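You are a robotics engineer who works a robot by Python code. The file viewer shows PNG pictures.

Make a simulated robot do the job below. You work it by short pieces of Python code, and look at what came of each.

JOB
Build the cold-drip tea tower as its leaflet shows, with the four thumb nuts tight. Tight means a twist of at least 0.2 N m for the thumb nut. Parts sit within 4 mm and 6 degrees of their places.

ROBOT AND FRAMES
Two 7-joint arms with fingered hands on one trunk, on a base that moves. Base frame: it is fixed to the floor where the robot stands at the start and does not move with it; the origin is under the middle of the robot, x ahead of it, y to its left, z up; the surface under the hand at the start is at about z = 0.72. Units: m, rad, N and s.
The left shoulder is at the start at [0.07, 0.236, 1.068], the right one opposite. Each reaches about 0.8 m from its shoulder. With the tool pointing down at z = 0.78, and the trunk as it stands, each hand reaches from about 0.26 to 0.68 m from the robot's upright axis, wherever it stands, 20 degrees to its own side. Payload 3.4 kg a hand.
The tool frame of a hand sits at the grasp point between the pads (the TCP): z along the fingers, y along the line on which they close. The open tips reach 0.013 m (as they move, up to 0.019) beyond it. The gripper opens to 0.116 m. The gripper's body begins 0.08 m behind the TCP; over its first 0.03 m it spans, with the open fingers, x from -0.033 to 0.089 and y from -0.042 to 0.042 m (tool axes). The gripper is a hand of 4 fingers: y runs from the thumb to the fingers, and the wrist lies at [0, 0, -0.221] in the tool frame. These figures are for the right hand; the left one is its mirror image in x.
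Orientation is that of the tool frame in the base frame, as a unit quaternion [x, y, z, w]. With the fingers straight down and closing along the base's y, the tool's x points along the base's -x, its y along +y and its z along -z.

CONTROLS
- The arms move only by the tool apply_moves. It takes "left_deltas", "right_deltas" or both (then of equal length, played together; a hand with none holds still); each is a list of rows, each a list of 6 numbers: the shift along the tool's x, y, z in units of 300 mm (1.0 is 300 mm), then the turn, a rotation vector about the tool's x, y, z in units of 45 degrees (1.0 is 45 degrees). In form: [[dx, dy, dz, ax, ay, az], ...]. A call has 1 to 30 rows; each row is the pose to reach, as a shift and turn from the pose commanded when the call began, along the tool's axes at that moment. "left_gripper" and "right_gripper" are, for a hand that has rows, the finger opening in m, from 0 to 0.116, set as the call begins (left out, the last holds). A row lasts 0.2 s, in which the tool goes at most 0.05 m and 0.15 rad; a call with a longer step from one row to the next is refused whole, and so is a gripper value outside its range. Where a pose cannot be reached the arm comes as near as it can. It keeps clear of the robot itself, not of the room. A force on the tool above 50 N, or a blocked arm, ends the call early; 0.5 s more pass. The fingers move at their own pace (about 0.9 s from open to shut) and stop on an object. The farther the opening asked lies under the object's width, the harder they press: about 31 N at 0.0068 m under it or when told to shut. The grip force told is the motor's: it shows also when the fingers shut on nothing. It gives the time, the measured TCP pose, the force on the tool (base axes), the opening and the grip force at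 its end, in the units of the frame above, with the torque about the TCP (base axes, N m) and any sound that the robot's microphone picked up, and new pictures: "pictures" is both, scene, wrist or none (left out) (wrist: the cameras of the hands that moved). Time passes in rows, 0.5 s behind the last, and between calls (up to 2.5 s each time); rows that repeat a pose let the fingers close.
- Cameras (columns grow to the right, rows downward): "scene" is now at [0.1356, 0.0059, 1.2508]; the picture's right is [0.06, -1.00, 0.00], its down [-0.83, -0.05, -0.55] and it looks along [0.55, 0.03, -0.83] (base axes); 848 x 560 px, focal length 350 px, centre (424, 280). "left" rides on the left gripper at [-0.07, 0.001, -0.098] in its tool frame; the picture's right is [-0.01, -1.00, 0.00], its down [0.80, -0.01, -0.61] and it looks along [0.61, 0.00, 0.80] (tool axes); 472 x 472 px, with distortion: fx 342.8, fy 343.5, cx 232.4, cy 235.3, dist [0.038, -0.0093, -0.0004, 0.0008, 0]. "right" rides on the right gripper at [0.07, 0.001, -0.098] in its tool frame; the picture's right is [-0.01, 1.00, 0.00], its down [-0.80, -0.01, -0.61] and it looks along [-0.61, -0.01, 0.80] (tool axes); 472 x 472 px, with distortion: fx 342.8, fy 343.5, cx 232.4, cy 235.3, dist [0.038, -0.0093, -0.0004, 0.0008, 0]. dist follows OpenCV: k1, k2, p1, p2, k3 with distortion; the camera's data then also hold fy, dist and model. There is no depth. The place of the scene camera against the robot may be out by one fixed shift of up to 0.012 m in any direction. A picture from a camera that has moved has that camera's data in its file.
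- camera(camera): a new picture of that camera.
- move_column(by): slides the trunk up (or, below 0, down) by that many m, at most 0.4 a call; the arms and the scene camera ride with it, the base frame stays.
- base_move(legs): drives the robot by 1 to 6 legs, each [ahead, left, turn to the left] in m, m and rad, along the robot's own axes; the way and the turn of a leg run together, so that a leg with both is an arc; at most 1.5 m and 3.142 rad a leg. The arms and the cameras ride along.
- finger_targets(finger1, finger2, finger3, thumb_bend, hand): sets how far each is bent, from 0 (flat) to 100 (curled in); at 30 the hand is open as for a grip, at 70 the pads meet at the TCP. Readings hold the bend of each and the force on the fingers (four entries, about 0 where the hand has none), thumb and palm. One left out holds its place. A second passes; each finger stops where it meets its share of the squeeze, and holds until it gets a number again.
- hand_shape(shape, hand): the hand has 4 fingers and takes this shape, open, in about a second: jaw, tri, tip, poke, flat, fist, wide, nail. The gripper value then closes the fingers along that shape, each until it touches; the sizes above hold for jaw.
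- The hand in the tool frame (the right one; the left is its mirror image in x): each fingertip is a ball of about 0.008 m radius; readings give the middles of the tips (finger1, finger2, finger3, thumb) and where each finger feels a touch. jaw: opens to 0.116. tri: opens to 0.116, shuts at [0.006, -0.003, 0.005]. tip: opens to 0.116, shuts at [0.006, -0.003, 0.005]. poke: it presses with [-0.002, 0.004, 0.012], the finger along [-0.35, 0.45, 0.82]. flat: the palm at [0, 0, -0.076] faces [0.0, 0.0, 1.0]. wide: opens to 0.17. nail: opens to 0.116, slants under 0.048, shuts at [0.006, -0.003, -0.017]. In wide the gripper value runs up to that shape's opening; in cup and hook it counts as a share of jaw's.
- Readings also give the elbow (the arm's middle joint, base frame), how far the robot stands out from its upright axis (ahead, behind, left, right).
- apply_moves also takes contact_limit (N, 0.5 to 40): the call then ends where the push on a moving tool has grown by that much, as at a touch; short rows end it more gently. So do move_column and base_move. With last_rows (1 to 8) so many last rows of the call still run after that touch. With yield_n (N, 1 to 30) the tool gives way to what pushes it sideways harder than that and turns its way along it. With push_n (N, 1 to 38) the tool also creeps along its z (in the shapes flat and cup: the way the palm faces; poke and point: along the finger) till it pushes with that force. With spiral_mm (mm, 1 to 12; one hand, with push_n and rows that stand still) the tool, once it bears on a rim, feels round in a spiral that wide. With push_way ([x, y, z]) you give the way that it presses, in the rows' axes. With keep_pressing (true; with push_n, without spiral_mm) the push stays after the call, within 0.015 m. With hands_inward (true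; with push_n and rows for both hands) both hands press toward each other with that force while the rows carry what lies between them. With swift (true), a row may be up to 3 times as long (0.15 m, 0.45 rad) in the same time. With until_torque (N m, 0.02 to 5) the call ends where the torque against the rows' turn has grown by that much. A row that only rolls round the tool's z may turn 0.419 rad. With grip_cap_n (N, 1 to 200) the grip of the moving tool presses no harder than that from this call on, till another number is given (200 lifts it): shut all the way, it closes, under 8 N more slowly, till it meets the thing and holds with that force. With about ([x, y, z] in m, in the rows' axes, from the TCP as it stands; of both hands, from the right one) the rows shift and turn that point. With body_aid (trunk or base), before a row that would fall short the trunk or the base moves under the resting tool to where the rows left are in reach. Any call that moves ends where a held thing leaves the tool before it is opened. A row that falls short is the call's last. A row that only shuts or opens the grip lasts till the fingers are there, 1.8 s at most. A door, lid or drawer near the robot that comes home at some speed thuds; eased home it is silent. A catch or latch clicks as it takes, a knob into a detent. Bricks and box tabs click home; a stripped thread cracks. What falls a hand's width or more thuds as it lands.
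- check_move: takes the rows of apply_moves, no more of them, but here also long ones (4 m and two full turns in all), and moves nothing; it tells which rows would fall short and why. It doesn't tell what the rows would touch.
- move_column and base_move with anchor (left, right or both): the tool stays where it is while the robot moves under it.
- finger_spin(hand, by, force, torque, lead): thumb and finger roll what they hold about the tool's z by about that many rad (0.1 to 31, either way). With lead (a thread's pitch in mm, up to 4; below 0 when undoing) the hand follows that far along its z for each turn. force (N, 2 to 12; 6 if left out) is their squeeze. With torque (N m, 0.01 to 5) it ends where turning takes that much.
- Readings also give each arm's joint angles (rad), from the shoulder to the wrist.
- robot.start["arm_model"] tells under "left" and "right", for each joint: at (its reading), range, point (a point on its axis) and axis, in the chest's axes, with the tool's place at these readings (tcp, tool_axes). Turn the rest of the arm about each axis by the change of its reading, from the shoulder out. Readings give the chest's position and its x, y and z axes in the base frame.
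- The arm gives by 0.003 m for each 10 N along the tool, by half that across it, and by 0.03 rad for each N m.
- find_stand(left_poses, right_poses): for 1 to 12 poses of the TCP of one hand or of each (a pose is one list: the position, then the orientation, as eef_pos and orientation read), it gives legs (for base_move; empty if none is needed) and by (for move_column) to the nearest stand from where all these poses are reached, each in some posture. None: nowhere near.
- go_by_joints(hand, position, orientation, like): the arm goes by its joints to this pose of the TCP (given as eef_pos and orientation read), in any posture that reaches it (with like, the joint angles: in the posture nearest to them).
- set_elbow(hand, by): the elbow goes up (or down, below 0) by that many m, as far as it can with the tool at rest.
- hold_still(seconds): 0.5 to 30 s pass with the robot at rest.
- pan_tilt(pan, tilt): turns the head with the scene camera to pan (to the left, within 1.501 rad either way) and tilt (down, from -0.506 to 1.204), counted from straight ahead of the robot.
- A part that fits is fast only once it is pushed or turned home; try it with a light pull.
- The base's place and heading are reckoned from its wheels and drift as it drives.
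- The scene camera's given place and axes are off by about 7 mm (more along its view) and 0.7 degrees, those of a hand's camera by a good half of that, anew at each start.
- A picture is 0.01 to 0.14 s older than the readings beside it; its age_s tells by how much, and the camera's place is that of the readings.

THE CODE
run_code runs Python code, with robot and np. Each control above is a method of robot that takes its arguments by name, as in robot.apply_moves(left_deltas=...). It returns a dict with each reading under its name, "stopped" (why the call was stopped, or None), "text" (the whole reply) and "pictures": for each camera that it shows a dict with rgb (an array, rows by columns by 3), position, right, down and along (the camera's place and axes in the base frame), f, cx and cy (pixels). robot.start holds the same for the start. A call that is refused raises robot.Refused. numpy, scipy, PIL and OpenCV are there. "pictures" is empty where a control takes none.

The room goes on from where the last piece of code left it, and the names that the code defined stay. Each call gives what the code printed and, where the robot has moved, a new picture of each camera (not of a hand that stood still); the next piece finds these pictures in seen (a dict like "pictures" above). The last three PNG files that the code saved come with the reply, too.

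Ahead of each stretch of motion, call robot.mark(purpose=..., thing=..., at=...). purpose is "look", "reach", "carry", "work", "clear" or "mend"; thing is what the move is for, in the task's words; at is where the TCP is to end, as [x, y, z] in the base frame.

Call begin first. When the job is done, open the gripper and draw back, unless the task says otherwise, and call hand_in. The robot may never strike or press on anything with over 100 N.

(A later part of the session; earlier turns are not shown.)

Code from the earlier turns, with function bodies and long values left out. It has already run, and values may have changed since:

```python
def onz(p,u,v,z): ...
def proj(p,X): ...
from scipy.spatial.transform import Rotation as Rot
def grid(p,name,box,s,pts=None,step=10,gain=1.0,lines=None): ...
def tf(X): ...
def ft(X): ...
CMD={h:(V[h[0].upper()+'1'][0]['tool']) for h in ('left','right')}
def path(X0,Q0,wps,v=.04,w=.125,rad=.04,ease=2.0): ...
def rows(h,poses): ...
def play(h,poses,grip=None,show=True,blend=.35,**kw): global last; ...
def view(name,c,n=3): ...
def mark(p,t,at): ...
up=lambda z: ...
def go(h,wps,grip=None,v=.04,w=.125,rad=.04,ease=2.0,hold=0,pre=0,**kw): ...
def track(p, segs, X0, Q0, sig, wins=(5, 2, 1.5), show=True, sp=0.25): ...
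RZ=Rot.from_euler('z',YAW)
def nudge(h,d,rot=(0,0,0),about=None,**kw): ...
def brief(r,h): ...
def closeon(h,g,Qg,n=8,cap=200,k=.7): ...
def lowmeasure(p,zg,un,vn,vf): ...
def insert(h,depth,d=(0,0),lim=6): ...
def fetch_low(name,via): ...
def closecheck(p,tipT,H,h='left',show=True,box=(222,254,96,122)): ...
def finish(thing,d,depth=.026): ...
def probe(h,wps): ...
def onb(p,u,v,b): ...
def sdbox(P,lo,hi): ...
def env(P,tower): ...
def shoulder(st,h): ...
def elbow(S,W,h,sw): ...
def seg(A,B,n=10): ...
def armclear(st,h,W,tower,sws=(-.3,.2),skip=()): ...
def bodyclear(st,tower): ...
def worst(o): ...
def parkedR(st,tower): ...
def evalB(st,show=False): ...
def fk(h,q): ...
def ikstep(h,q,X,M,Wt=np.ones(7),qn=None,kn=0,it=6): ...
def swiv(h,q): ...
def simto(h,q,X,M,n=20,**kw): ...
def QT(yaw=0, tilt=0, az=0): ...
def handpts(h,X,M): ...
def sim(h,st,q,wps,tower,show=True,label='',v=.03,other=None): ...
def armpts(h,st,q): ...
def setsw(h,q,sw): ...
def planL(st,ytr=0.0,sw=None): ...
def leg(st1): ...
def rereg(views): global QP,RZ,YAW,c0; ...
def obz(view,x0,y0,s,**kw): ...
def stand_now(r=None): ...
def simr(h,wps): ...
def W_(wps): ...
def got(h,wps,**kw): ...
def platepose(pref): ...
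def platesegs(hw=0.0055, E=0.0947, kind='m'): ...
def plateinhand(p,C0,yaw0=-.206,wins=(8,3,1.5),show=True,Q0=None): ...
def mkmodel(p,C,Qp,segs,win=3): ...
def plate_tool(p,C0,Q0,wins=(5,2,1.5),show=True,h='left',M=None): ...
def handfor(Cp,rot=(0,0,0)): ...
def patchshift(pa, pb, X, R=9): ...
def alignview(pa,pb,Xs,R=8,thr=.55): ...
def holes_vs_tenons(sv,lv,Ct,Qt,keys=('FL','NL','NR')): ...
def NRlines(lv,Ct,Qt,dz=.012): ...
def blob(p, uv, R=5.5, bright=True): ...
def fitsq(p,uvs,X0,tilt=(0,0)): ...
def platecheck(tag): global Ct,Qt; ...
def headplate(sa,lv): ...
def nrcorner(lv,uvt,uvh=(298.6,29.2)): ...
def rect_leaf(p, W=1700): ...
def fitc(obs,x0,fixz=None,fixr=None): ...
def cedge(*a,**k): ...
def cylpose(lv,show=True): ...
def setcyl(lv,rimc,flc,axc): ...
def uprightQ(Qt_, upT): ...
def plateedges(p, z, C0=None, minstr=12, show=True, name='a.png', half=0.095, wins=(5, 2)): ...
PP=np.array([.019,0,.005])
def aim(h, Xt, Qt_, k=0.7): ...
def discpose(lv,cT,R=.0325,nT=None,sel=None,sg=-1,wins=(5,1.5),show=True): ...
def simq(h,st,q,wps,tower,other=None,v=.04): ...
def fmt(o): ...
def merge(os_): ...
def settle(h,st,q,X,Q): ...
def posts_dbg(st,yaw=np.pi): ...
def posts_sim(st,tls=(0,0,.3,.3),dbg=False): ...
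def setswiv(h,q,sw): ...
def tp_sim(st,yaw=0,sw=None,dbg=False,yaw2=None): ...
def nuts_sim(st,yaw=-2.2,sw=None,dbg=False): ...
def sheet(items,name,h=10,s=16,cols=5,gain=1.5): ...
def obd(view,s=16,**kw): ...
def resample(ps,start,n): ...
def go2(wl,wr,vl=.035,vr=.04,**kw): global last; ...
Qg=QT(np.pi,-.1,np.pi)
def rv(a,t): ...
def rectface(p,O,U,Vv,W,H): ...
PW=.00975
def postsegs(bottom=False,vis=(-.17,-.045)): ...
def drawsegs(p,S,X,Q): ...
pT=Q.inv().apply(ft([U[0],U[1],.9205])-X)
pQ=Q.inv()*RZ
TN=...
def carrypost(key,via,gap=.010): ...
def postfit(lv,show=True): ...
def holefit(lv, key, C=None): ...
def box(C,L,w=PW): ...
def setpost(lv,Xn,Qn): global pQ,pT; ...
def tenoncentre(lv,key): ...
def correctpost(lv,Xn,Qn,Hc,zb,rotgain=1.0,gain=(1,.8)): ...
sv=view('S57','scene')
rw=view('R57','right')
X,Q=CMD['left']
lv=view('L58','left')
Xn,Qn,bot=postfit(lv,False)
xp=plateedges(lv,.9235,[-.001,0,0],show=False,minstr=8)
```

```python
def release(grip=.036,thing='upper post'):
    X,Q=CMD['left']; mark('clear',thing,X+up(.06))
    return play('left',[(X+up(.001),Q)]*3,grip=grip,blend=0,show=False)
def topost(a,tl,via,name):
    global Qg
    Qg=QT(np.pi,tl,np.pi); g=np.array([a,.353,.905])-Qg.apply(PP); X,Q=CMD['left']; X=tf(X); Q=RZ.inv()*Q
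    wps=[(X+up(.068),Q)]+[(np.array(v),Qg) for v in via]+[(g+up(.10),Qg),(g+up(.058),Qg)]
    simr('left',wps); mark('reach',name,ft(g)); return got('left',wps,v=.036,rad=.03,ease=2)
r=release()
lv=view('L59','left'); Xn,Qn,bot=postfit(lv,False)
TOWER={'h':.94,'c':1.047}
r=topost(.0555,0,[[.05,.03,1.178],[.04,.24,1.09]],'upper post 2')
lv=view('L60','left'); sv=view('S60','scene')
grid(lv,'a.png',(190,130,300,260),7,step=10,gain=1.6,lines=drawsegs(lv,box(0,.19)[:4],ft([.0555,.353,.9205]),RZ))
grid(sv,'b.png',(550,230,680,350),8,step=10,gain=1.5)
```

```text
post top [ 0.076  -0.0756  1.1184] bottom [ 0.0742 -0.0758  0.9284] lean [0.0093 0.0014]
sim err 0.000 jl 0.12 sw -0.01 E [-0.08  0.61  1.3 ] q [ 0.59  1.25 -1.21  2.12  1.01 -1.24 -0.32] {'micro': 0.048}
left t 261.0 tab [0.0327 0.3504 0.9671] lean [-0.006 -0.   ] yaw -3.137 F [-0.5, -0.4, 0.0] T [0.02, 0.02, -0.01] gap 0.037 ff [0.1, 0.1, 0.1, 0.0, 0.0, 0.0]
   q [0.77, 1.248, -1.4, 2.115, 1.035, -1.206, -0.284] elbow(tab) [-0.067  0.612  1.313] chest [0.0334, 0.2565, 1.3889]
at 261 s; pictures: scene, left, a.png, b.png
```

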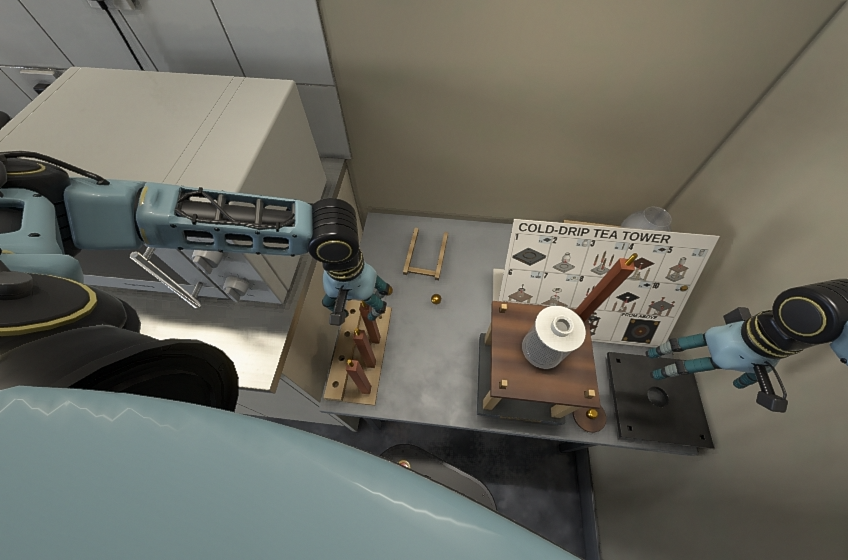

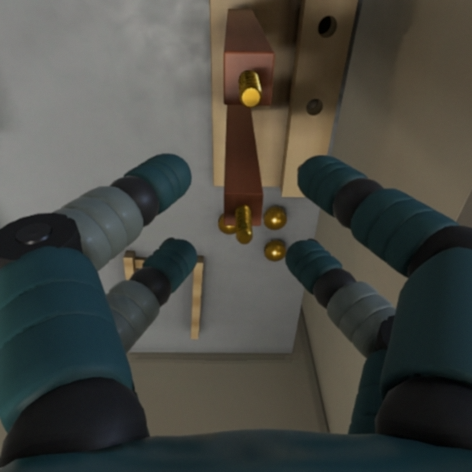

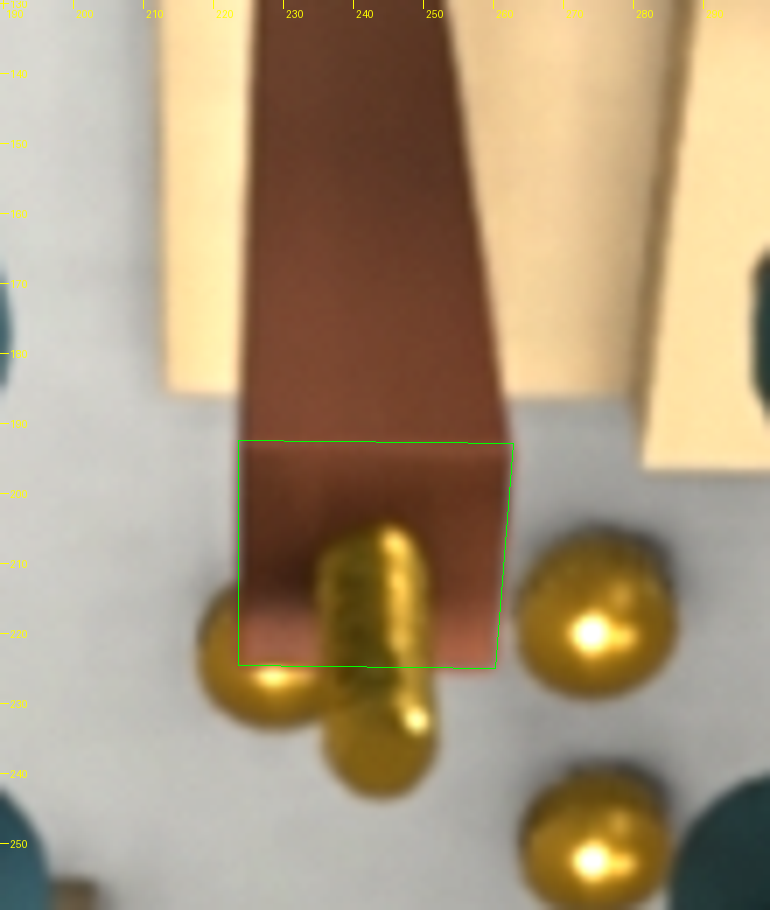

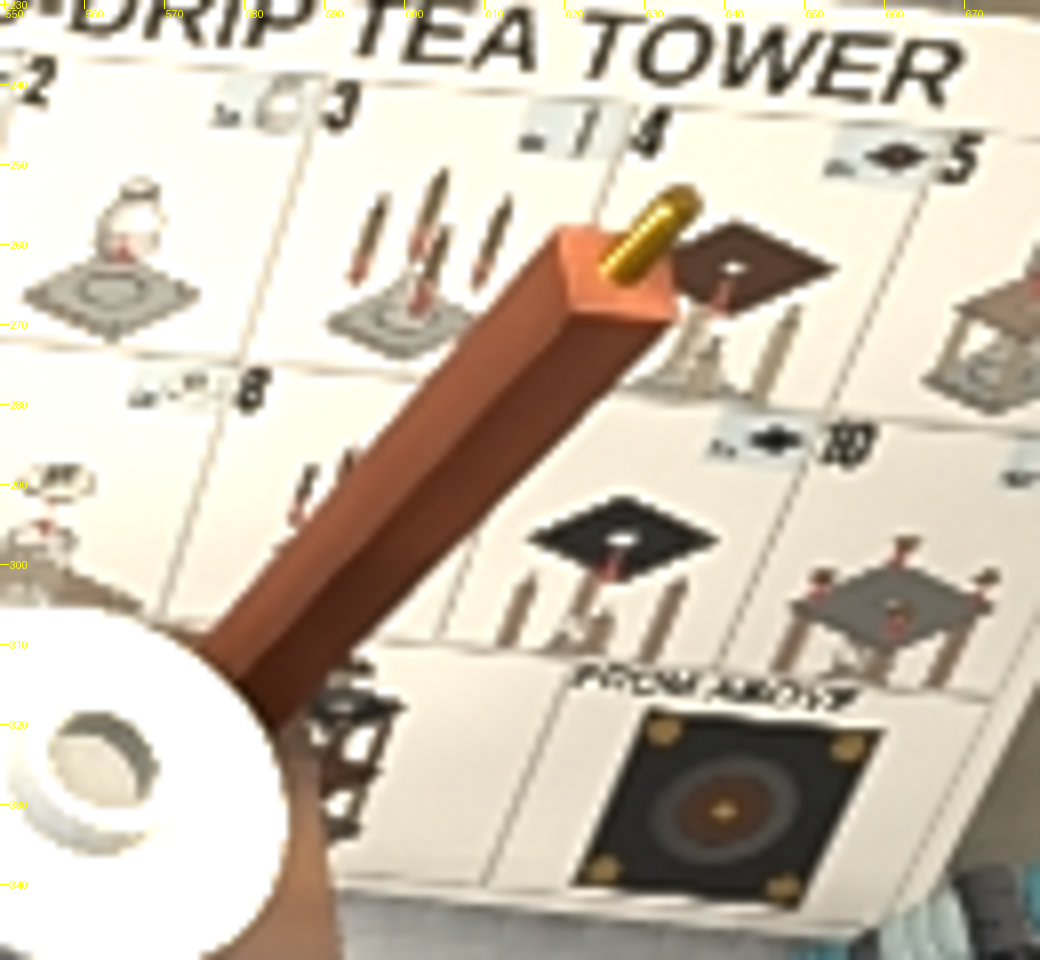

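```python
PL=.195
def topfit(lv,U):
    S=[([-PW,-.007,0],[-PW,.007,0]),([PW,-.0085,0],[PW,-.006,0]),([PW,.006,0],[PW,.0085,0])]+[([-.008,s*PW,0],[.004,s*PW,0]) for s in(-1,1)]+[([-.0094,s*.0094,-.035],[-.0094,s*.0094,-.005]) for s in(-1,1)]
    X,Q,e=track(lv,S,ft([U[0],U[1],.9205]),RZ,[.003,.003,.0001,.001,.001,.001],wins=(4,1.5),show=False); print('top',tf(X).round(4)); return tf(X)
def postfit(lv,show=False):
    X,Q=lv['tool']; X0=X+Q.apply(pT); Q0=Q*pQ; w=.0094
    S=[([-PW,-.007,0],[-PW,.007,0]),([PW,-.0085,0],[PW,-.006,0]),([PW,.006,0],[PW,.0085,0]),([-PW,-.007,-PL],[-PW,.007,-PL])]
    S+=[([-.006,s*PW,0],[.008,s*PW,0]) for s in(-1,1)]
    for z0 in(-.19,-.17,-.15,-.13): S+=[([-w,s*w,z0],[-w,s*w,z0+.015]) for s in(-1,1)]
    Xn,Qn,e=track(lv,S,X0,Q0,[.002,.002,.0002,.02,.02,.001],wins=(3,1.5),show=show)
    bot=Xn+Qn.apply([0,0,-PL]); print('post top',tf(Xn).round(4),'bottom',tf(bot).round(4),'lean',RZ.inv().apply(Qn.apply([0,0,1]))[:2].round(4))
    return Xn,Qn,bot
def grabpost(lv,a):
    global pT,pQ
    U=topfit(lv,[a,.353]); assert np.linalg.norm(U[:2]-[a,.353])<.004
    g=np.array([U[0],U[1],.905])-Qg.apply(PP)
    go('left',[aim('left',g,Qg)],v=.018,ease=2,show=False)
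    lv=view('LT','left'); U=topfit(lv,U); g=np.array([U[0],U[1],.905])-Qg.apply(PP); print('off',(tf(lv['tool'][0])-g).round(4))
    r=closeon('left',ft(g),RZ*Qg,n=8,cap=200)
    assert min(r['left_finger forces'][1:3])>20
    lv=view('LT','left'); X,Q=lv['tool']; U=topfit(lv,U); pT=Q.inv().apply(ft([U[0],U[1],.9205])-X); pQ=Q.inv()*RZ
def carrypost(key,via,gap=.007):
    X,Q=CMD['left']; Qt_=RZ.inv()*Q; off=-Qt_.apply(PP)
    t=TN[key]+up(gap+PL)-Qt_.apply(pT)
    mark('carry','upper post',ft(t+up(-gap-.018)))
    ps=[(X+up(z),Q) for z in(.002,.007,.015,.026)]+path(X+up(.026),Q,W_([(tf(X)+up(.06),Qt_)]+[(np.array(v)+off,Qt_) for v in via]+[(t+up(.014),Qt_),(t,Qt_)]),v=.033,rad=.05,ease=2)
    tx=robot.check_move(left_deltas=rows('left',ps))['text']; assert tx.startswith('every row'),tx
    simr('left',[(tf(x),RZ.inv()*q) for x,q in ps[3::3]]); return play('left',ps)
def postlook(key):
    global lv,Xn,Qn,bot,xp
    lv=view('LT','left'); Xn,Qn,bot=postfit(lv); Hh=holefit(lv,key); xp=plateedges(lv,.9235,[-.001,0,0],show=False,minstr=8)
    print('by plate',(xp[:2]+Rot.from_euler('z',xp[2]).apply([*np.sign(TN[key][:2])*.075,0])[:2]).round(4))
    u,v=proj(lv,bot)[0].round().astype(int); grid(lv,'a.png',(u-30,v-35,u+30,v+25),15,step=5,gain=2.6,lines=drawsegs(lv,[([-PW,-.005,-PL],[-PW,.005,-PL])],Xn,Qn))
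grabpost(lv,.0555)
r=carrypost('FL',[[.065,.24,1.115],[.074,.13,1.155]])
postlook('FL')
```

```text
top [0.056  0.3529 0.9205]
top [0.0547 0.353  0.9205]
off [ 0.0028 -0.0006 -0.0014]
left t 264.7 tab [0.0364 0.3538 0.9101] lean [-0.002 -0.   ] yaw -3.139 F [-1.1, -0.3, -0.4] T [-0.01, 0.02, 0.0] gap 0.0037 ff [0.1, 14.9, 14.9, 0.0, 0.0, 0.1]
   q [0.693, 1.15, -1.442, 1.95, 0.948, -1.098, -0.298] elbow(tab) [-0.066  0.601  1.285] chest [0.0336, 0.2564, 1.3889]
   | left_touch: [-, [0.0193, 0.0096, 0.0044], [0.0192, -0.0093, 0.0039], -]
Traceback (most recent call last):
  File "code154", line 35, in <module>
    grabpost(lv,.0555)
    ~~~~~~~~^^^^^^^^^^
  File "code154", line 21, in grabpost
    assert min(r['left_finger forces'][1:3])>20
           ^^^^^^^^^^^^^^^^^^^^^^^^^^^^^^^^^^^^
AssertionError
at 265 s; pictures: scene, left
```

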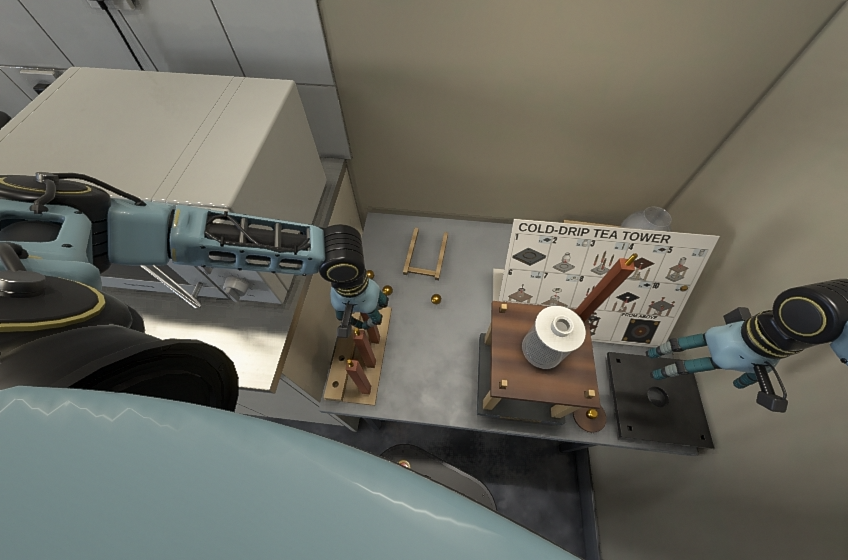

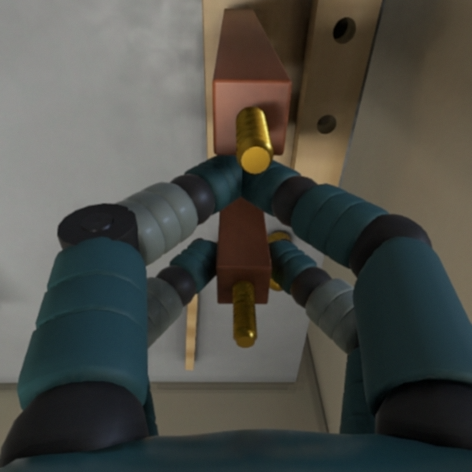

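```python
lv=view('LT','left'); X,Q=lv['tool']; U=topfit(lv,[.0553,.3533]); pT=Q.inv().apply(ft([U[0],U[1],.9205])-X); pQ=Q.inv()*RZ
def carrypost(key,via,gap=.007,pre=0):
    X,Q=CMD['left']; Qt_=RZ.inv()*Q; off=-Qt_.apply(PP)
    t=TN[key]+up(gap+PL)-Qt_.apply(pT)
    mark('carry','upper post',ft(t+up(-gap-.018)))
    ps=[(X,Q)]*pre+[(X+up(z),Q) for z in(.002,.007,.015,.026)]+path(X+up(.026),Q,W_([(tf(X)+up(.06),Qt_)]+[(np.array(v)+off,Qt_) for v in via]+[(t+up(.014),Qt_),(t,Qt_)]),v=.033,rad=.05,ease=2)
    tx=robot.check_move(left_deltas=rows('left',ps))['text']; assert tx.startswith('every row'),tx
    simr('left',[(tf(x),RZ.inv()*q) for x,q in ps[3::3]]); return play('left',ps)
r=carrypost('FL',[[.065,.24,1.115],[.074,.13,1.155]],pre=2)
postlook('FL')
```

```text
top [0.0562 0.3537 0.9205]
sim err 0.000 jl 0.21 sw -0.36 E [0.03 0.4  1.31] q [ 1.23  0.4  -1.25  1.75  1.29 -1.8   0.03] {'micro': 0.045}
left t 270.3 tab [0.0552 0.0746 1.1315] lean [-0.002 -0.   ] yaw -3.139 F [-0.6, -0.6, -0.7] T [0.01, 0.02, -0.01] gap 0.0046 ff [0.1, 27.2, 27.2, 0.0, 0.0, 0.0]
   q [1.255, 0.335, -1.321, 1.655, 1.281, -1.73, 0.03] elbow(tab) [0.034 0.378 1.312] chest [0.0338, 0.2544, 1.3907]
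   | left_touch: [-, [0.0183, 0.01, 0.0033], [0.0185, -0.0099, 0.0036], -]
post top [0.075  0.0747 1.1421] bottom [0.0733 0.0749 0.9471] lean [ 0.0084 -0.0009]
hole [0.075  0.0745 0.9235] width 0.0091
plate [-0.0008 -0.0007 -0.0008  0.0002] good per side [12, 6, 0, 5] of 25
by plate [0.0742 0.0743]
at 270 s; pictures: scene, left, a.png
```

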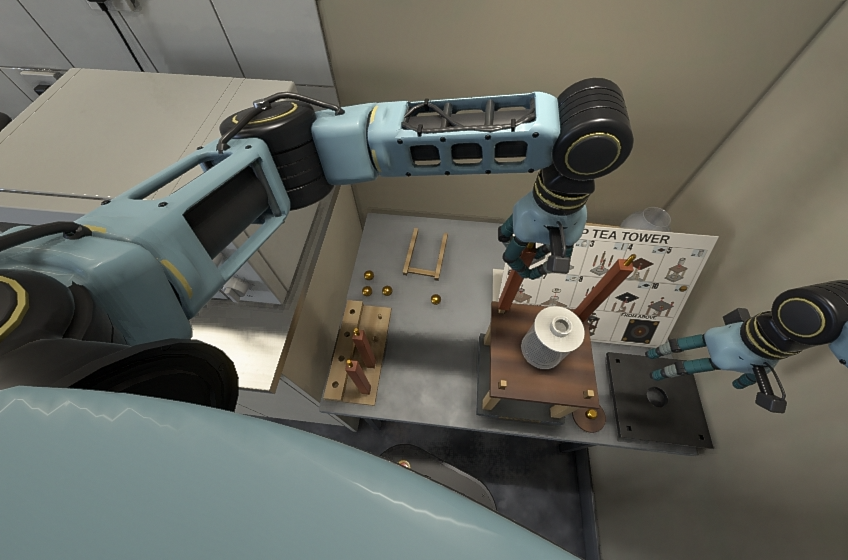

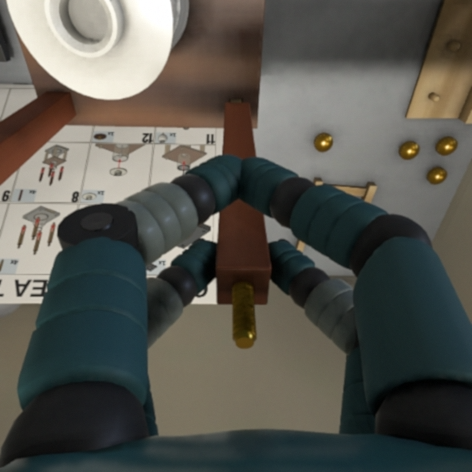

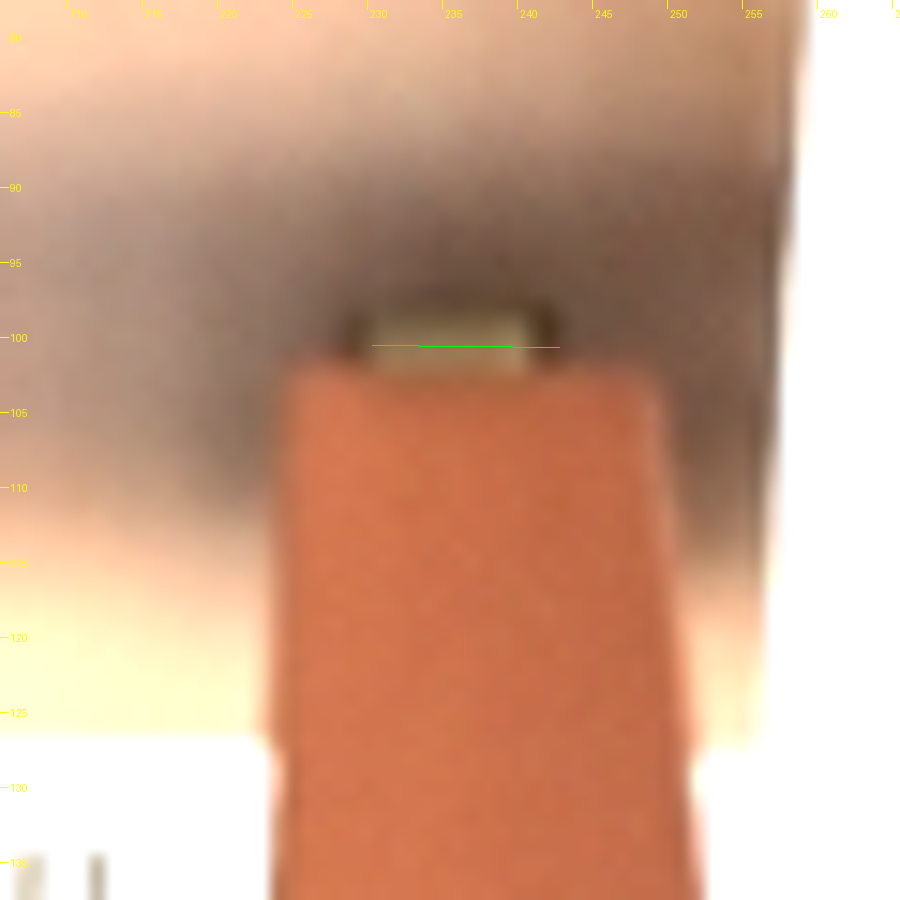

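```python
def postfit(lv,show=False):
    X,Q=lv['tool']; X0=X+Q.apply(pT); Q0=Q*pQ; w=.0094
    S=[([-PW,-.007,0],[-PW,.007,0]),([PW,-.0085,0],[PW,-.006,0]),([PW,.006,0],[PW,.0085,0]),([-PW,-.0085,-PL],[-PW,-.006,-PL]),([-PW,.006,-PL],[-PW,.0085,-PL])]
    S+=[([-.006,s*PW,0],[.008,s*PW,0]) for s in(-1,1)]
    for z0 in(-.19,-.17,-.15,-.13): S+=[([-w,s*w,z0],[-w,s*w,z0+.015]) for s in(-1,1)]
    Xn,Qn,e=track(lv,S,X0,Q0,[.002,.002,.0002,.02,.02,.001],wins=(3,1.5),show=show)
    bot=Xn+Qn.apply([0,0,-PL]); print('post top',tf(Xn).round(4),'bottom',tf(bot).round(4),'lean',RZ.inv().apply(Qn.apply([0,0,1]))[:2].round(4))
    return Xn,Qn,bot
Xn,Qn,bot=postfit(lv); setpost(lv,Xn,Qn)
r=insert('left',.029,d=(-.0002,-.0007),lim=6)
postlook('FL')
```

```text
post top [0.0749 0.0747 1.1421] bottom [0.0743 0.075  0.9471] lean [ 0.0029 -0.0013]
left t 272.9 tab [0.055  0.0737 1.1079] lean [0. 0.] yaw -3.139 F [-0.1, 0.1, 0.5] T [0.01, -0.02, 0.01] gap 0.0047 ff [0.0, 28.2, 28.4, 0.0, 0.0, 0.0]
   q [1.239, 0.34, -1.37, 1.642, 1.262, -1.674, 0.024] elbow(tab) [0.03  0.381 1.309] chest [0.0333, 0.2529, 1.3888]
   | left_touch: [-, [0.0189, 0.0102, 0.003], [0.0185, -0.0106, 0.0042], -]
   | stopped in row 8 (left hand): the force on the tool changed by as much as was asked; the commanded pose now lies on the row's line, as far along as the tool got
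post top [0.0753 0.0743 1.1182] bottom [0.0714 0.0742 0.9232] lean [0.0198 0.0005]
hole [0.0735 0.0766 0.9235] width 0.0122
plate [-0.0012 -0.0006 -0.0008 -0.0001] good per side [13, 6, 0, 3] of 22
by plate [0.0739 0.0743]
at 273 s; pictures: scene, left, a.png
```

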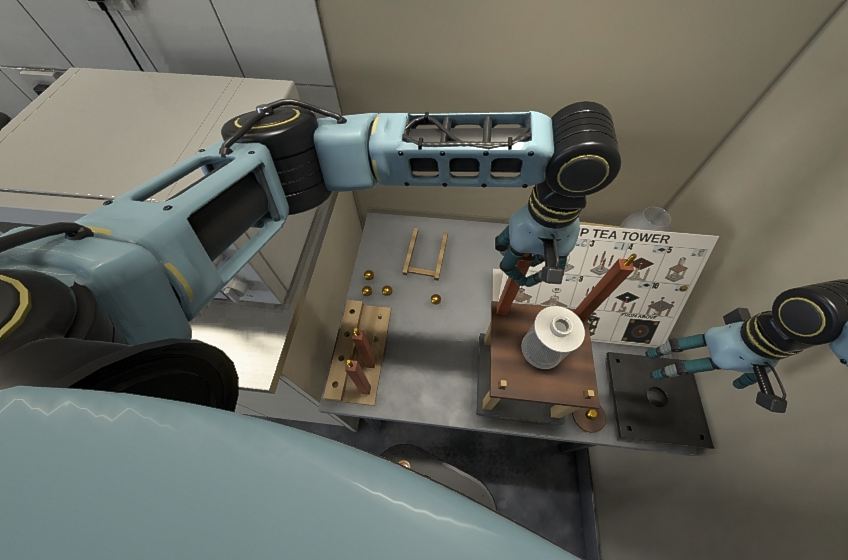

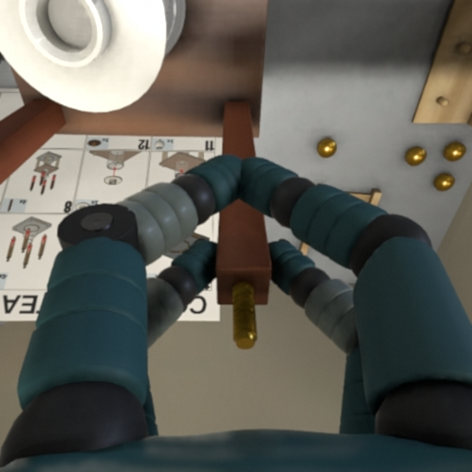

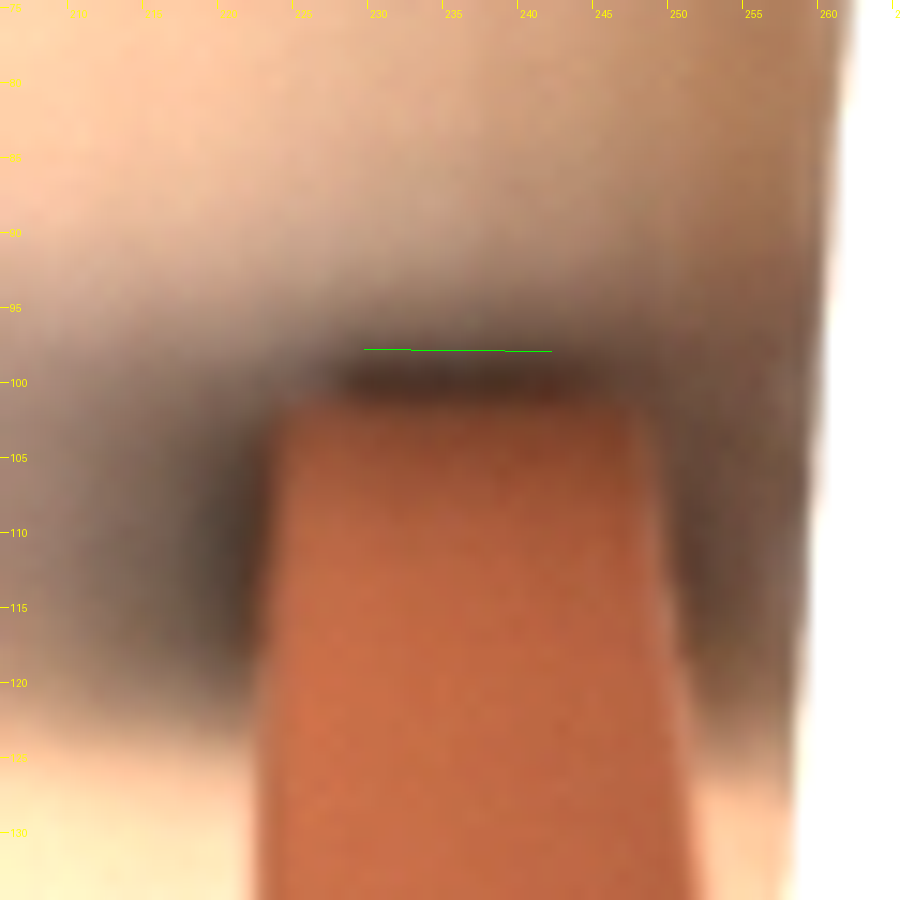

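```python
r=release()
r=topost(-.006,.25,[[.02,.17,1.165],[-.02,.29,1.06]],'upper post 3')
lv=view('L61','left')
U=topfit(lv,[-.006,.353])
grid(lv,'a.png',(190,110,300,280),6,step=10,gain=1.6,lines=drawsegs(lv,box(0,.19)[:4],ft([U[0],U[1],.9205]),RZ))
```

```text
sim err 0.000 jl 0.19 sw 0.04 E [-0.07  0.61  1.31] q [ 0.72  1.26 -1.37  2.12  1.27 -1.28 -0.37] {'micro': 0.059}
left t 278.3 tab [-0.025   0.3537  0.9717] lean [-0.241  0.   ] yaw 3.139 F [-0.6, 0.1, -1.0] T [0.0, -0.03, -0.01] gap 0.0373 ff [0.0, 0.0, 0.1, 0.0, 0.0, 0.0]
   q [0.773, 1.258, -1.422, 2.126, 1.267, -1.269, -0.361] elbow(tab) [-0.07   0.613  1.312] chest [0.0327, 0.2549, 1.3884]
top [-0.0063  0.353   0.9205]
at 278 s; pictures: scene, left, a.png
```

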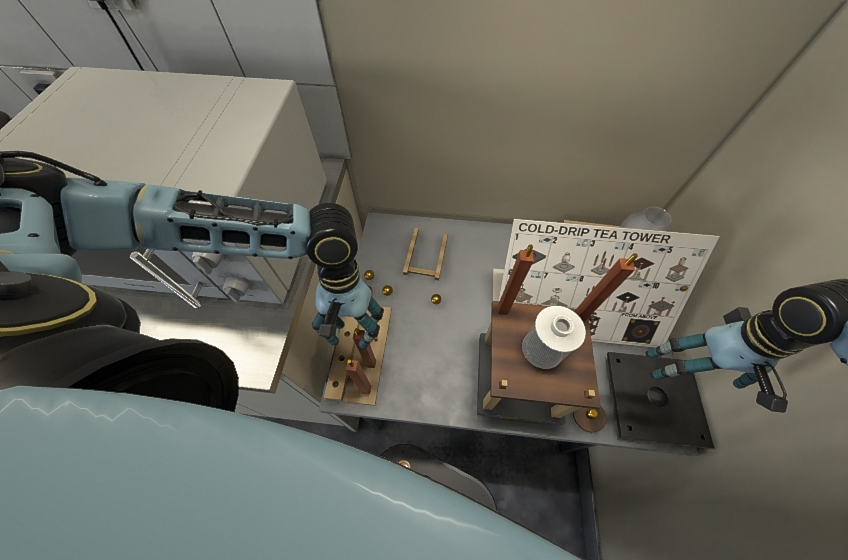

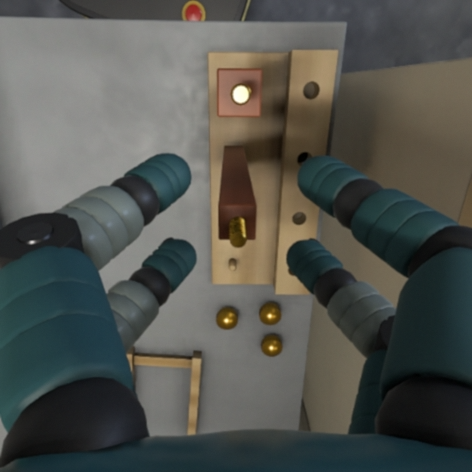

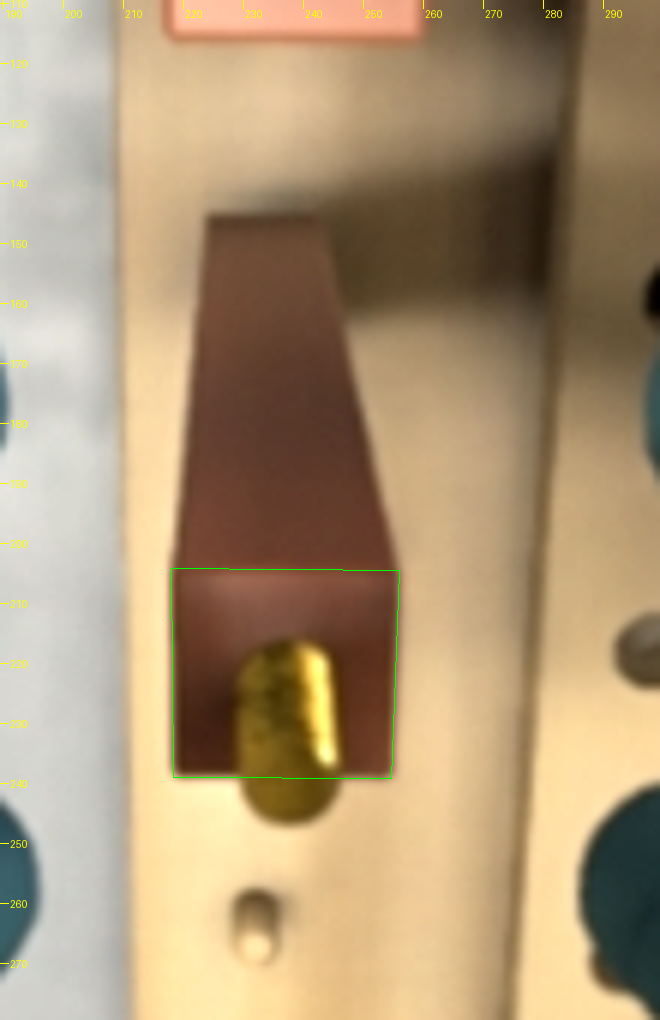

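```python
def grabpost(lv,a):
    global pT,pQ
    U=topfit(lv,[a,.353]); assert np.linalg.norm(U[:2]-[a,.353])<.004
    g=np.array([U[0],U[1],.905])-Qg.apply(PP)
    go('left',[aim('left',g,Qg)],v=.018,ease=2,show=False)
    lv=view('LT','left'); U=topfit(lv,U); g=np.array([U[0],U[1],.905])-Qg.apply(PP); print('off',(tf(lv['tool'][0])-g).round(4))
    r=closeon('left',ft(g),RZ*Qg,n=8,cap=200)
    f=min(r['left_finger forces'][1:3]); assert f>8
    lv=view('LT','left'); X,Q=lv['tool']; U=topfit(lv,U); pT=Q.inv().apply(ft([U[0],U[1],.9205])-X); pQ=Q.inv()*RZ
    return 0 if f>22 else 2
Qg=QT(np.pi,.19,np.pi)
pre=grabpost(lv,-.0063)
r=carrypost('NR',[[-.02,.24,1.115],[-.08,.12,1.155],[-.088,-.02,1.155]],pre=pre)
postlook('NR')
```

```text
top [-0.0063  0.353   0.9205]
top [-0.0066  0.3528  0.9206]
off [ 0.0014 -0.0007  0.0013]
left t 282.0 tab [-0.0219  0.353   0.9117] lean [-0.192  0.002] yaw 3.137 F [0.1, -0.7, -0.5] T [0.0, 0.01, -0.02] gap 0.0071 ff [0.0, 19.2, 19.3, 0.1, 0.0, 0.1]
   q [0.684, 1.164, -1.475, 1.997, 1.107, -1.145, -0.339] elbow(tab) [-0.07   0.601  1.287] chest [0.0328, 0.2549, 1.3884]
   | left_touch: [-, [0.0192, 0.0097, 0.0038], [0.0183, -0.0098, 0.0046], -]
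top [-0.0053  0.353   0.9206]
sim err 0.000 jl 0.14 sw -0.38 E [-0.03  0.23  1.33] q [ 1.3  -0.26 -1.36  1.2   1.41 -1.7   0.2 ] {'micro': 0.05, 'arm': 0.059}
left t 289.8 tab [-0.0927 -0.0739  1.1357] lean [-0.185 -0.003] yaw -3.138 F [0.2, 1.0, -1.2] T [0.01, -0.01, -0.04] gap 0.0072 ff [0.1, 26.7, 26.7, 0.0, 0.1, 0.1]
   q [1.312, -0.241, -1.412, 1.216, 1.438, -1.644, 0.206] elbow(tab) [-0.024  0.234  1.33 ] chest [0.0329, 0.2529, 1.3906]
   | left_touch: [-, [0.0188, 0.0097, 0.0047], [0.0191, -0.0097, 0.0043], -]
post top [-0.0761 -0.0741  1.1439] bottom [-0.0749 -0.073   0.9489] lean [-0.0062 -0.0055]
hole [-0.0762 -0.075   0.9235] width 0.0098
plate [-0.003  -0.0005  0.0022 -0.0001] good per side [0, 7, 12, 3] of 34
by plate [-0.0779 -0.0756]
at 291 s; pictures: scene, left, a.png
```

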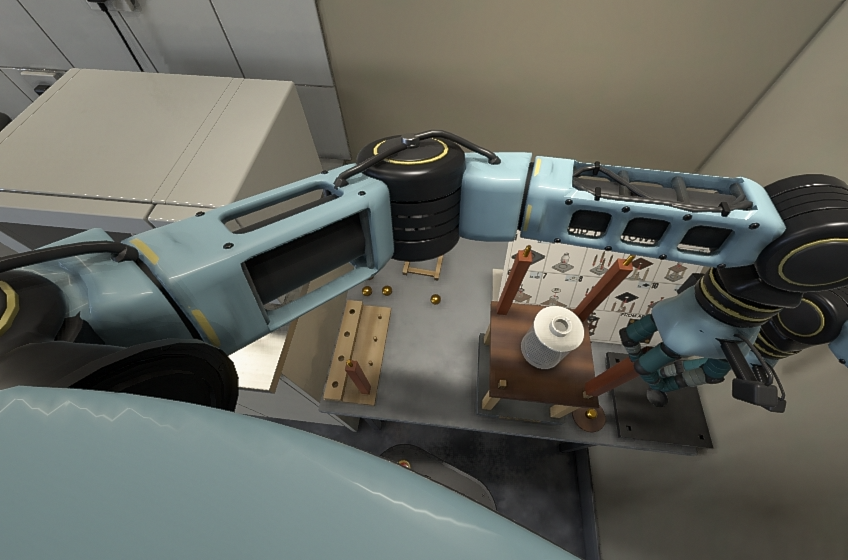

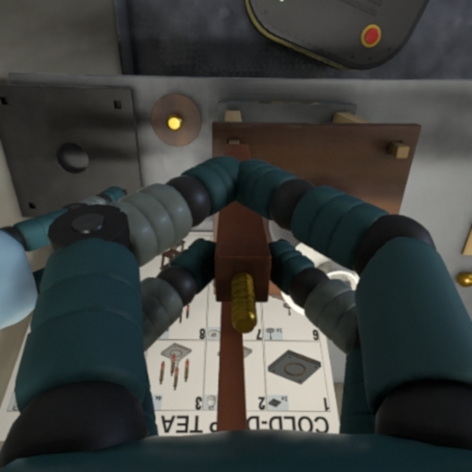

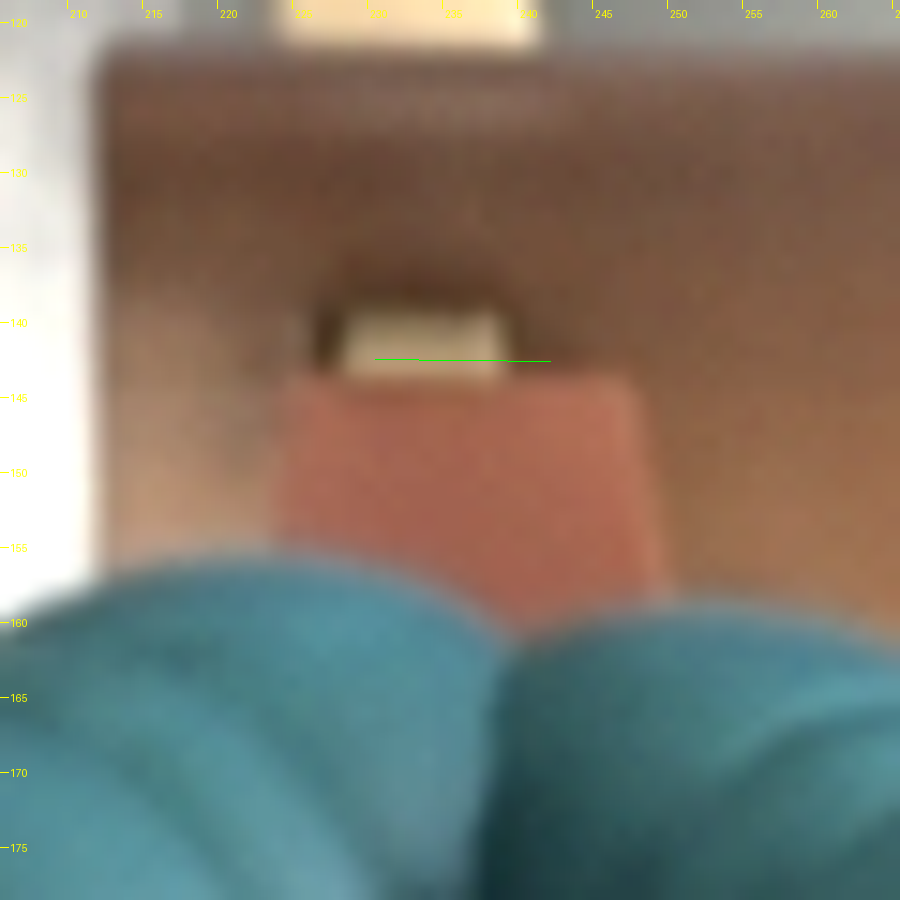

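```python
def manual(lv,up_,vp,ut,vt):
    # post's bottom near edge (centre u, v) and the tenon's foot (centre u, v)
    zb=(lv['tool'][0]+lv['tool'][1].apply(pT))[2]-PL
    P=tf(onz(lv,up_,vp,zb))+[.0094,0,0]; T=tf(onz(lv,ut,vt,.9235))+[.0048,0,0]; print('post',P.round(4),'tenon',T.round(4),'d',(T-P)[:2].round(4)); return (T-P)[:2]
d=manual(lv,236.2,143.4,233.9,139.0)
r=nudge('left',[d[0]*.85,d[1]*.8,-.0045],v=.003,contact_limit=3)
postlook('NR')
```

```text
post [-0.0744 -0.0732  0.9484] tenon [-0.0777 -0.0749  0.9235] d [-0.0033 -0.0017]
left t 293.7 tab [-0.0956 -0.0767  1.1314] lean [-0.186 -0.001] yaw -3.138 F [-0.2, -0.7, -1.1] T [-0.01, 0.0, -0.02] gap 0.0072 ff [0.1, 26.8, 26.8, 0.0, 0.0, 0.1]
   q [1.306, -0.253, -1.417, 1.203, 1.433, -1.637, 0.206] elbow(tab) [-0.025  0.23   1.326] chest [0.0327, 0.2526, 1.3906]
   | left_touch: [-, [0.0187, 0.01, 0.0048], [0.0192, -0.0097, 0.0038], -]
post top [-0.0789 -0.0765  1.1404] bottom [-0.0771 -0.0755  0.9454] lean [-0.0092 -0.0049]
hole [-0.0767 -0.0757  0.9235] width 0.0108
plate [-0.0026  0.0002 -0.0001  0.0001] good per side [0, 6, 13, 2] of 34
by plate [-0.0776 -0.0748]
at 295 s; pictures: scene, left, a.png
```

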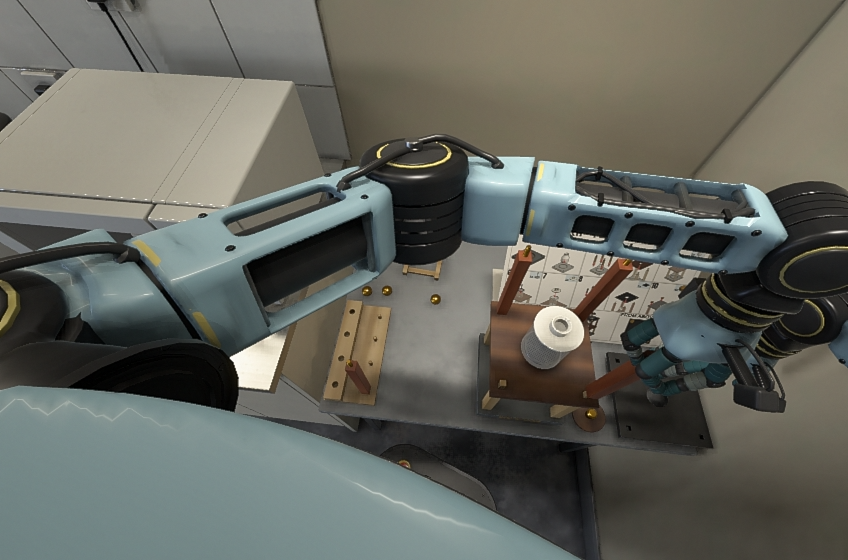

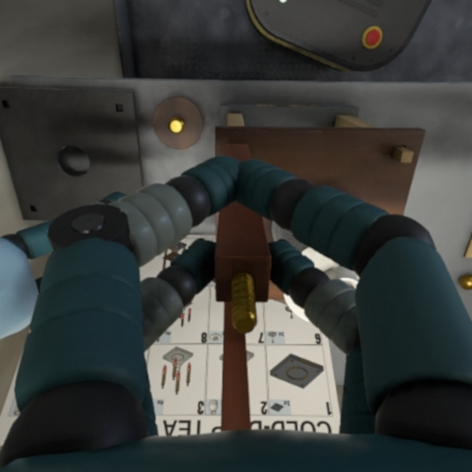

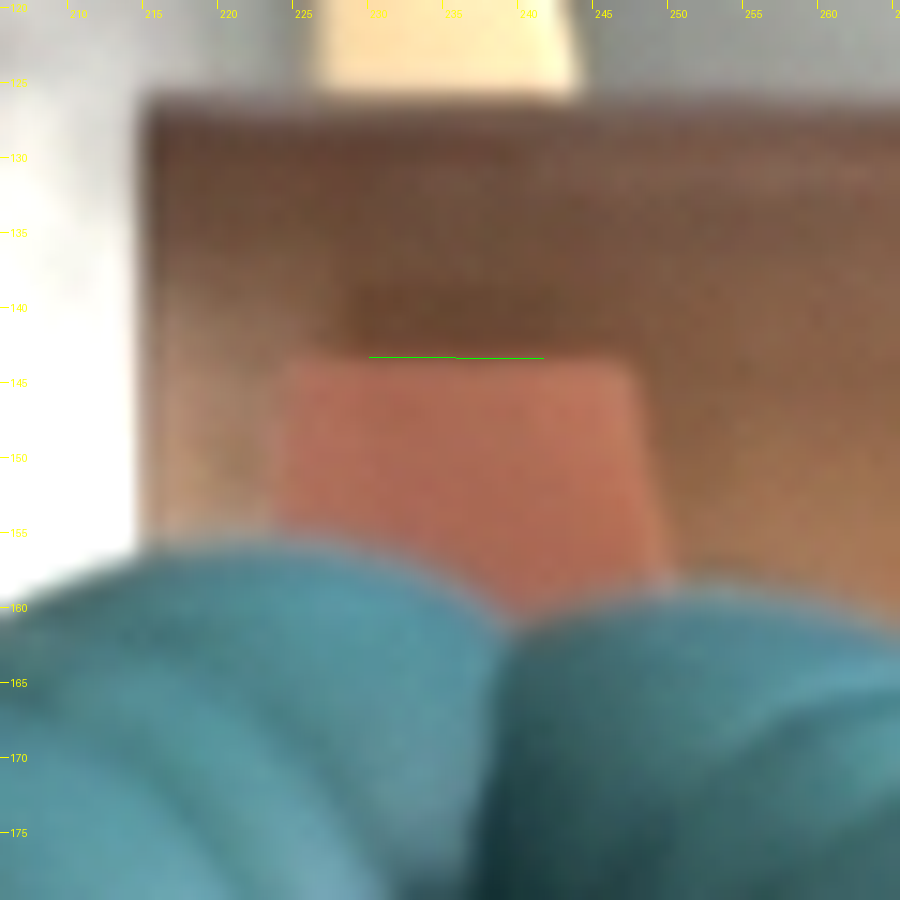

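```python
setpost(lv,Xn,Qn)
r=insert('left',.027,d=(.0005,.0004),lim=6)
postlook('NR')
```

```text
left t 298.9 tab [-0.095  -0.0767  1.1105] lean [-0.188 -0.001] yaw -3.138 F [0.3, -0.6, 1.6] T [-0.02, -0.01, 0.02] gap 0.0079 ff [0.0, 29.0, 29.1, 0.1, 0.0, 0.0]
   q [1.269, -0.25, -1.445, 1.192, 1.405, -1.604, 0.192] elbow(tab) [-0.032  0.231  1.318] chest [0.033, 0.2524, 1.3905]
   | left_touch: [-, [0.0188, 0.0095, 0.004], [0.0187, -0.01, 0.004], -]
   | stopped in row 7 (left hand): the force on the tool changed by as much as was asked; the commanded pose now lies on the row's line, as far along as the tool got
post top [-0.0784 -0.0765  1.1188] bottom [-0.0764 -0.0754  0.9238] lean [-0.0101 -0.0053]
hole [-0.079  -0.075   0.9235] width 0.0106
plate [-0.003  -0.0007  0.0008 -0.0002] good per side [0, 6, 13, 5] of 36
by plate [-0.0779 -0.0758]
at 300 s; pictures: scene, left, a.png
```

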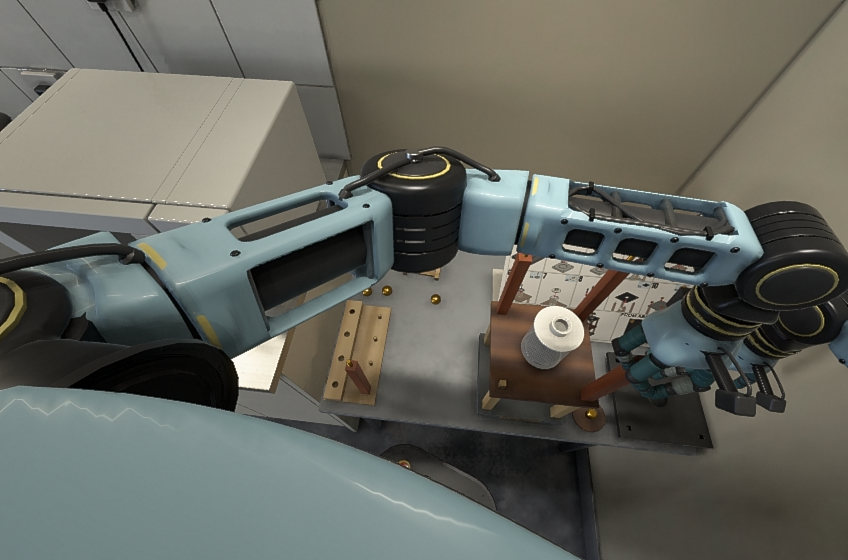

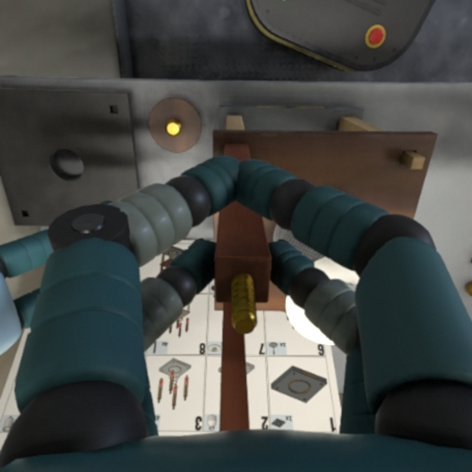

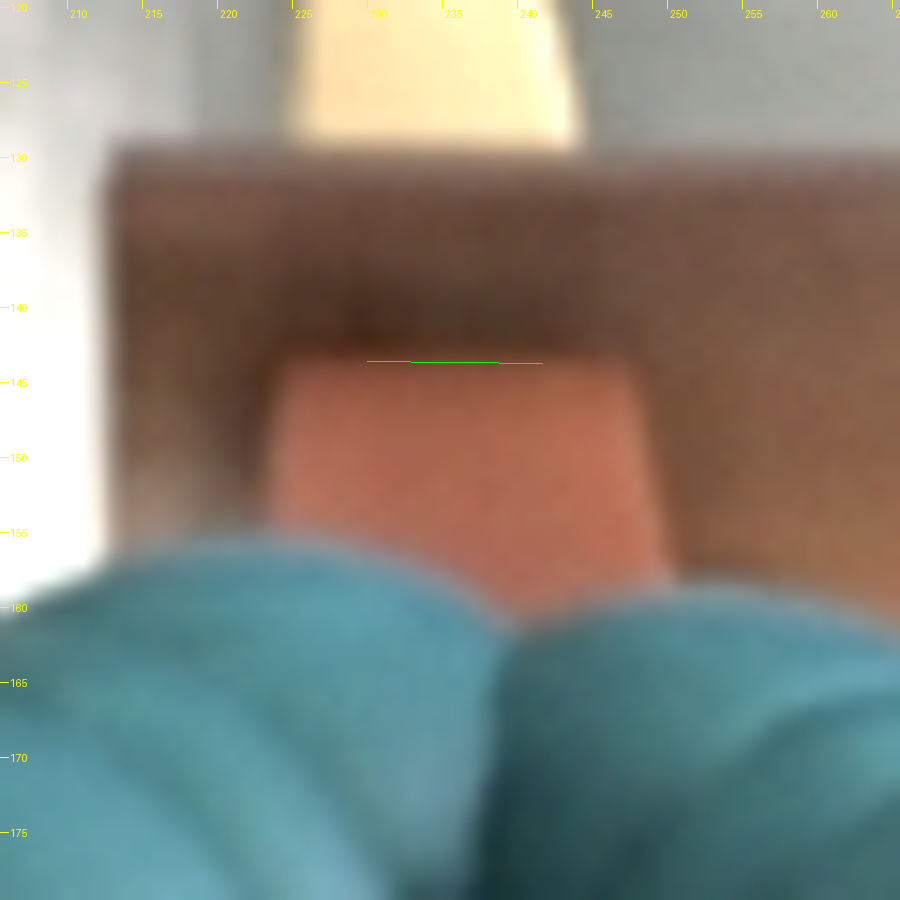

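```python
r=release()
r=topost(-.0685,.2,[[-.09,.04,1.175],[-.085,.25,1.06]],'upper post 4')
lv=view('L62','left')
U=topfit(lv,[-.0685,.353])
grid(lv,'a.png',(190,110,300,280),5,step=10,gain=1.6,lines=drawsegs(lv,box(0,.19)[:4],ft([U[0],U[1],.9205]),RZ))
off=-Qg.apply(PP); g=np.array([U[0],U[1],.905])+off
simr('left',[(g,Qg),(g+up(.06),Qg),(np.array([-.06,.22,1.115])+off,Qg),(np.array([-.072,.13,1.152])+off,Qg),(np.array([-.076,.075,1.14])+off,Qg),(np.array([-.076,.075,1.10])+off,Qg)])
```

```text
sim err 0.000 jl 0.05 sw 0.08 E [-0.08  0.62  1.33] q [ 0.78  1.34 -1.6   2.34  1.06 -1.19 -0.15] {'micro': 0.059, 'arm': 0.057}
left t 305.8 tab [-0.0856  0.3548  0.9689] lean [-0.199 -0.005] yaw 3.139 F [-0.6, -0.3, 0.2] T [0.0, -0.02, -0.01] gap 0.0366 ff [0.1, 0.0, 0.0, 0.1, 0.1, 0.1]
   q [0.754, 1.332, -1.571, 2.335, 1.052, -1.187, -0.157] elbow(tab) [-0.083  0.627  1.324] chest [0.0322, 0.2551, 1.391]
top [-0.0688  0.3529  0.9205]
sim err 0.000 jl 0.08 sw -0.35 E [0.02 0.37 1.29] q [ 1.16  0.3  -1.41  1.92  1.4  -1.66  0.36] {'uposts': 0.059}
at 306 s; pictures: scene, left, a.png
```

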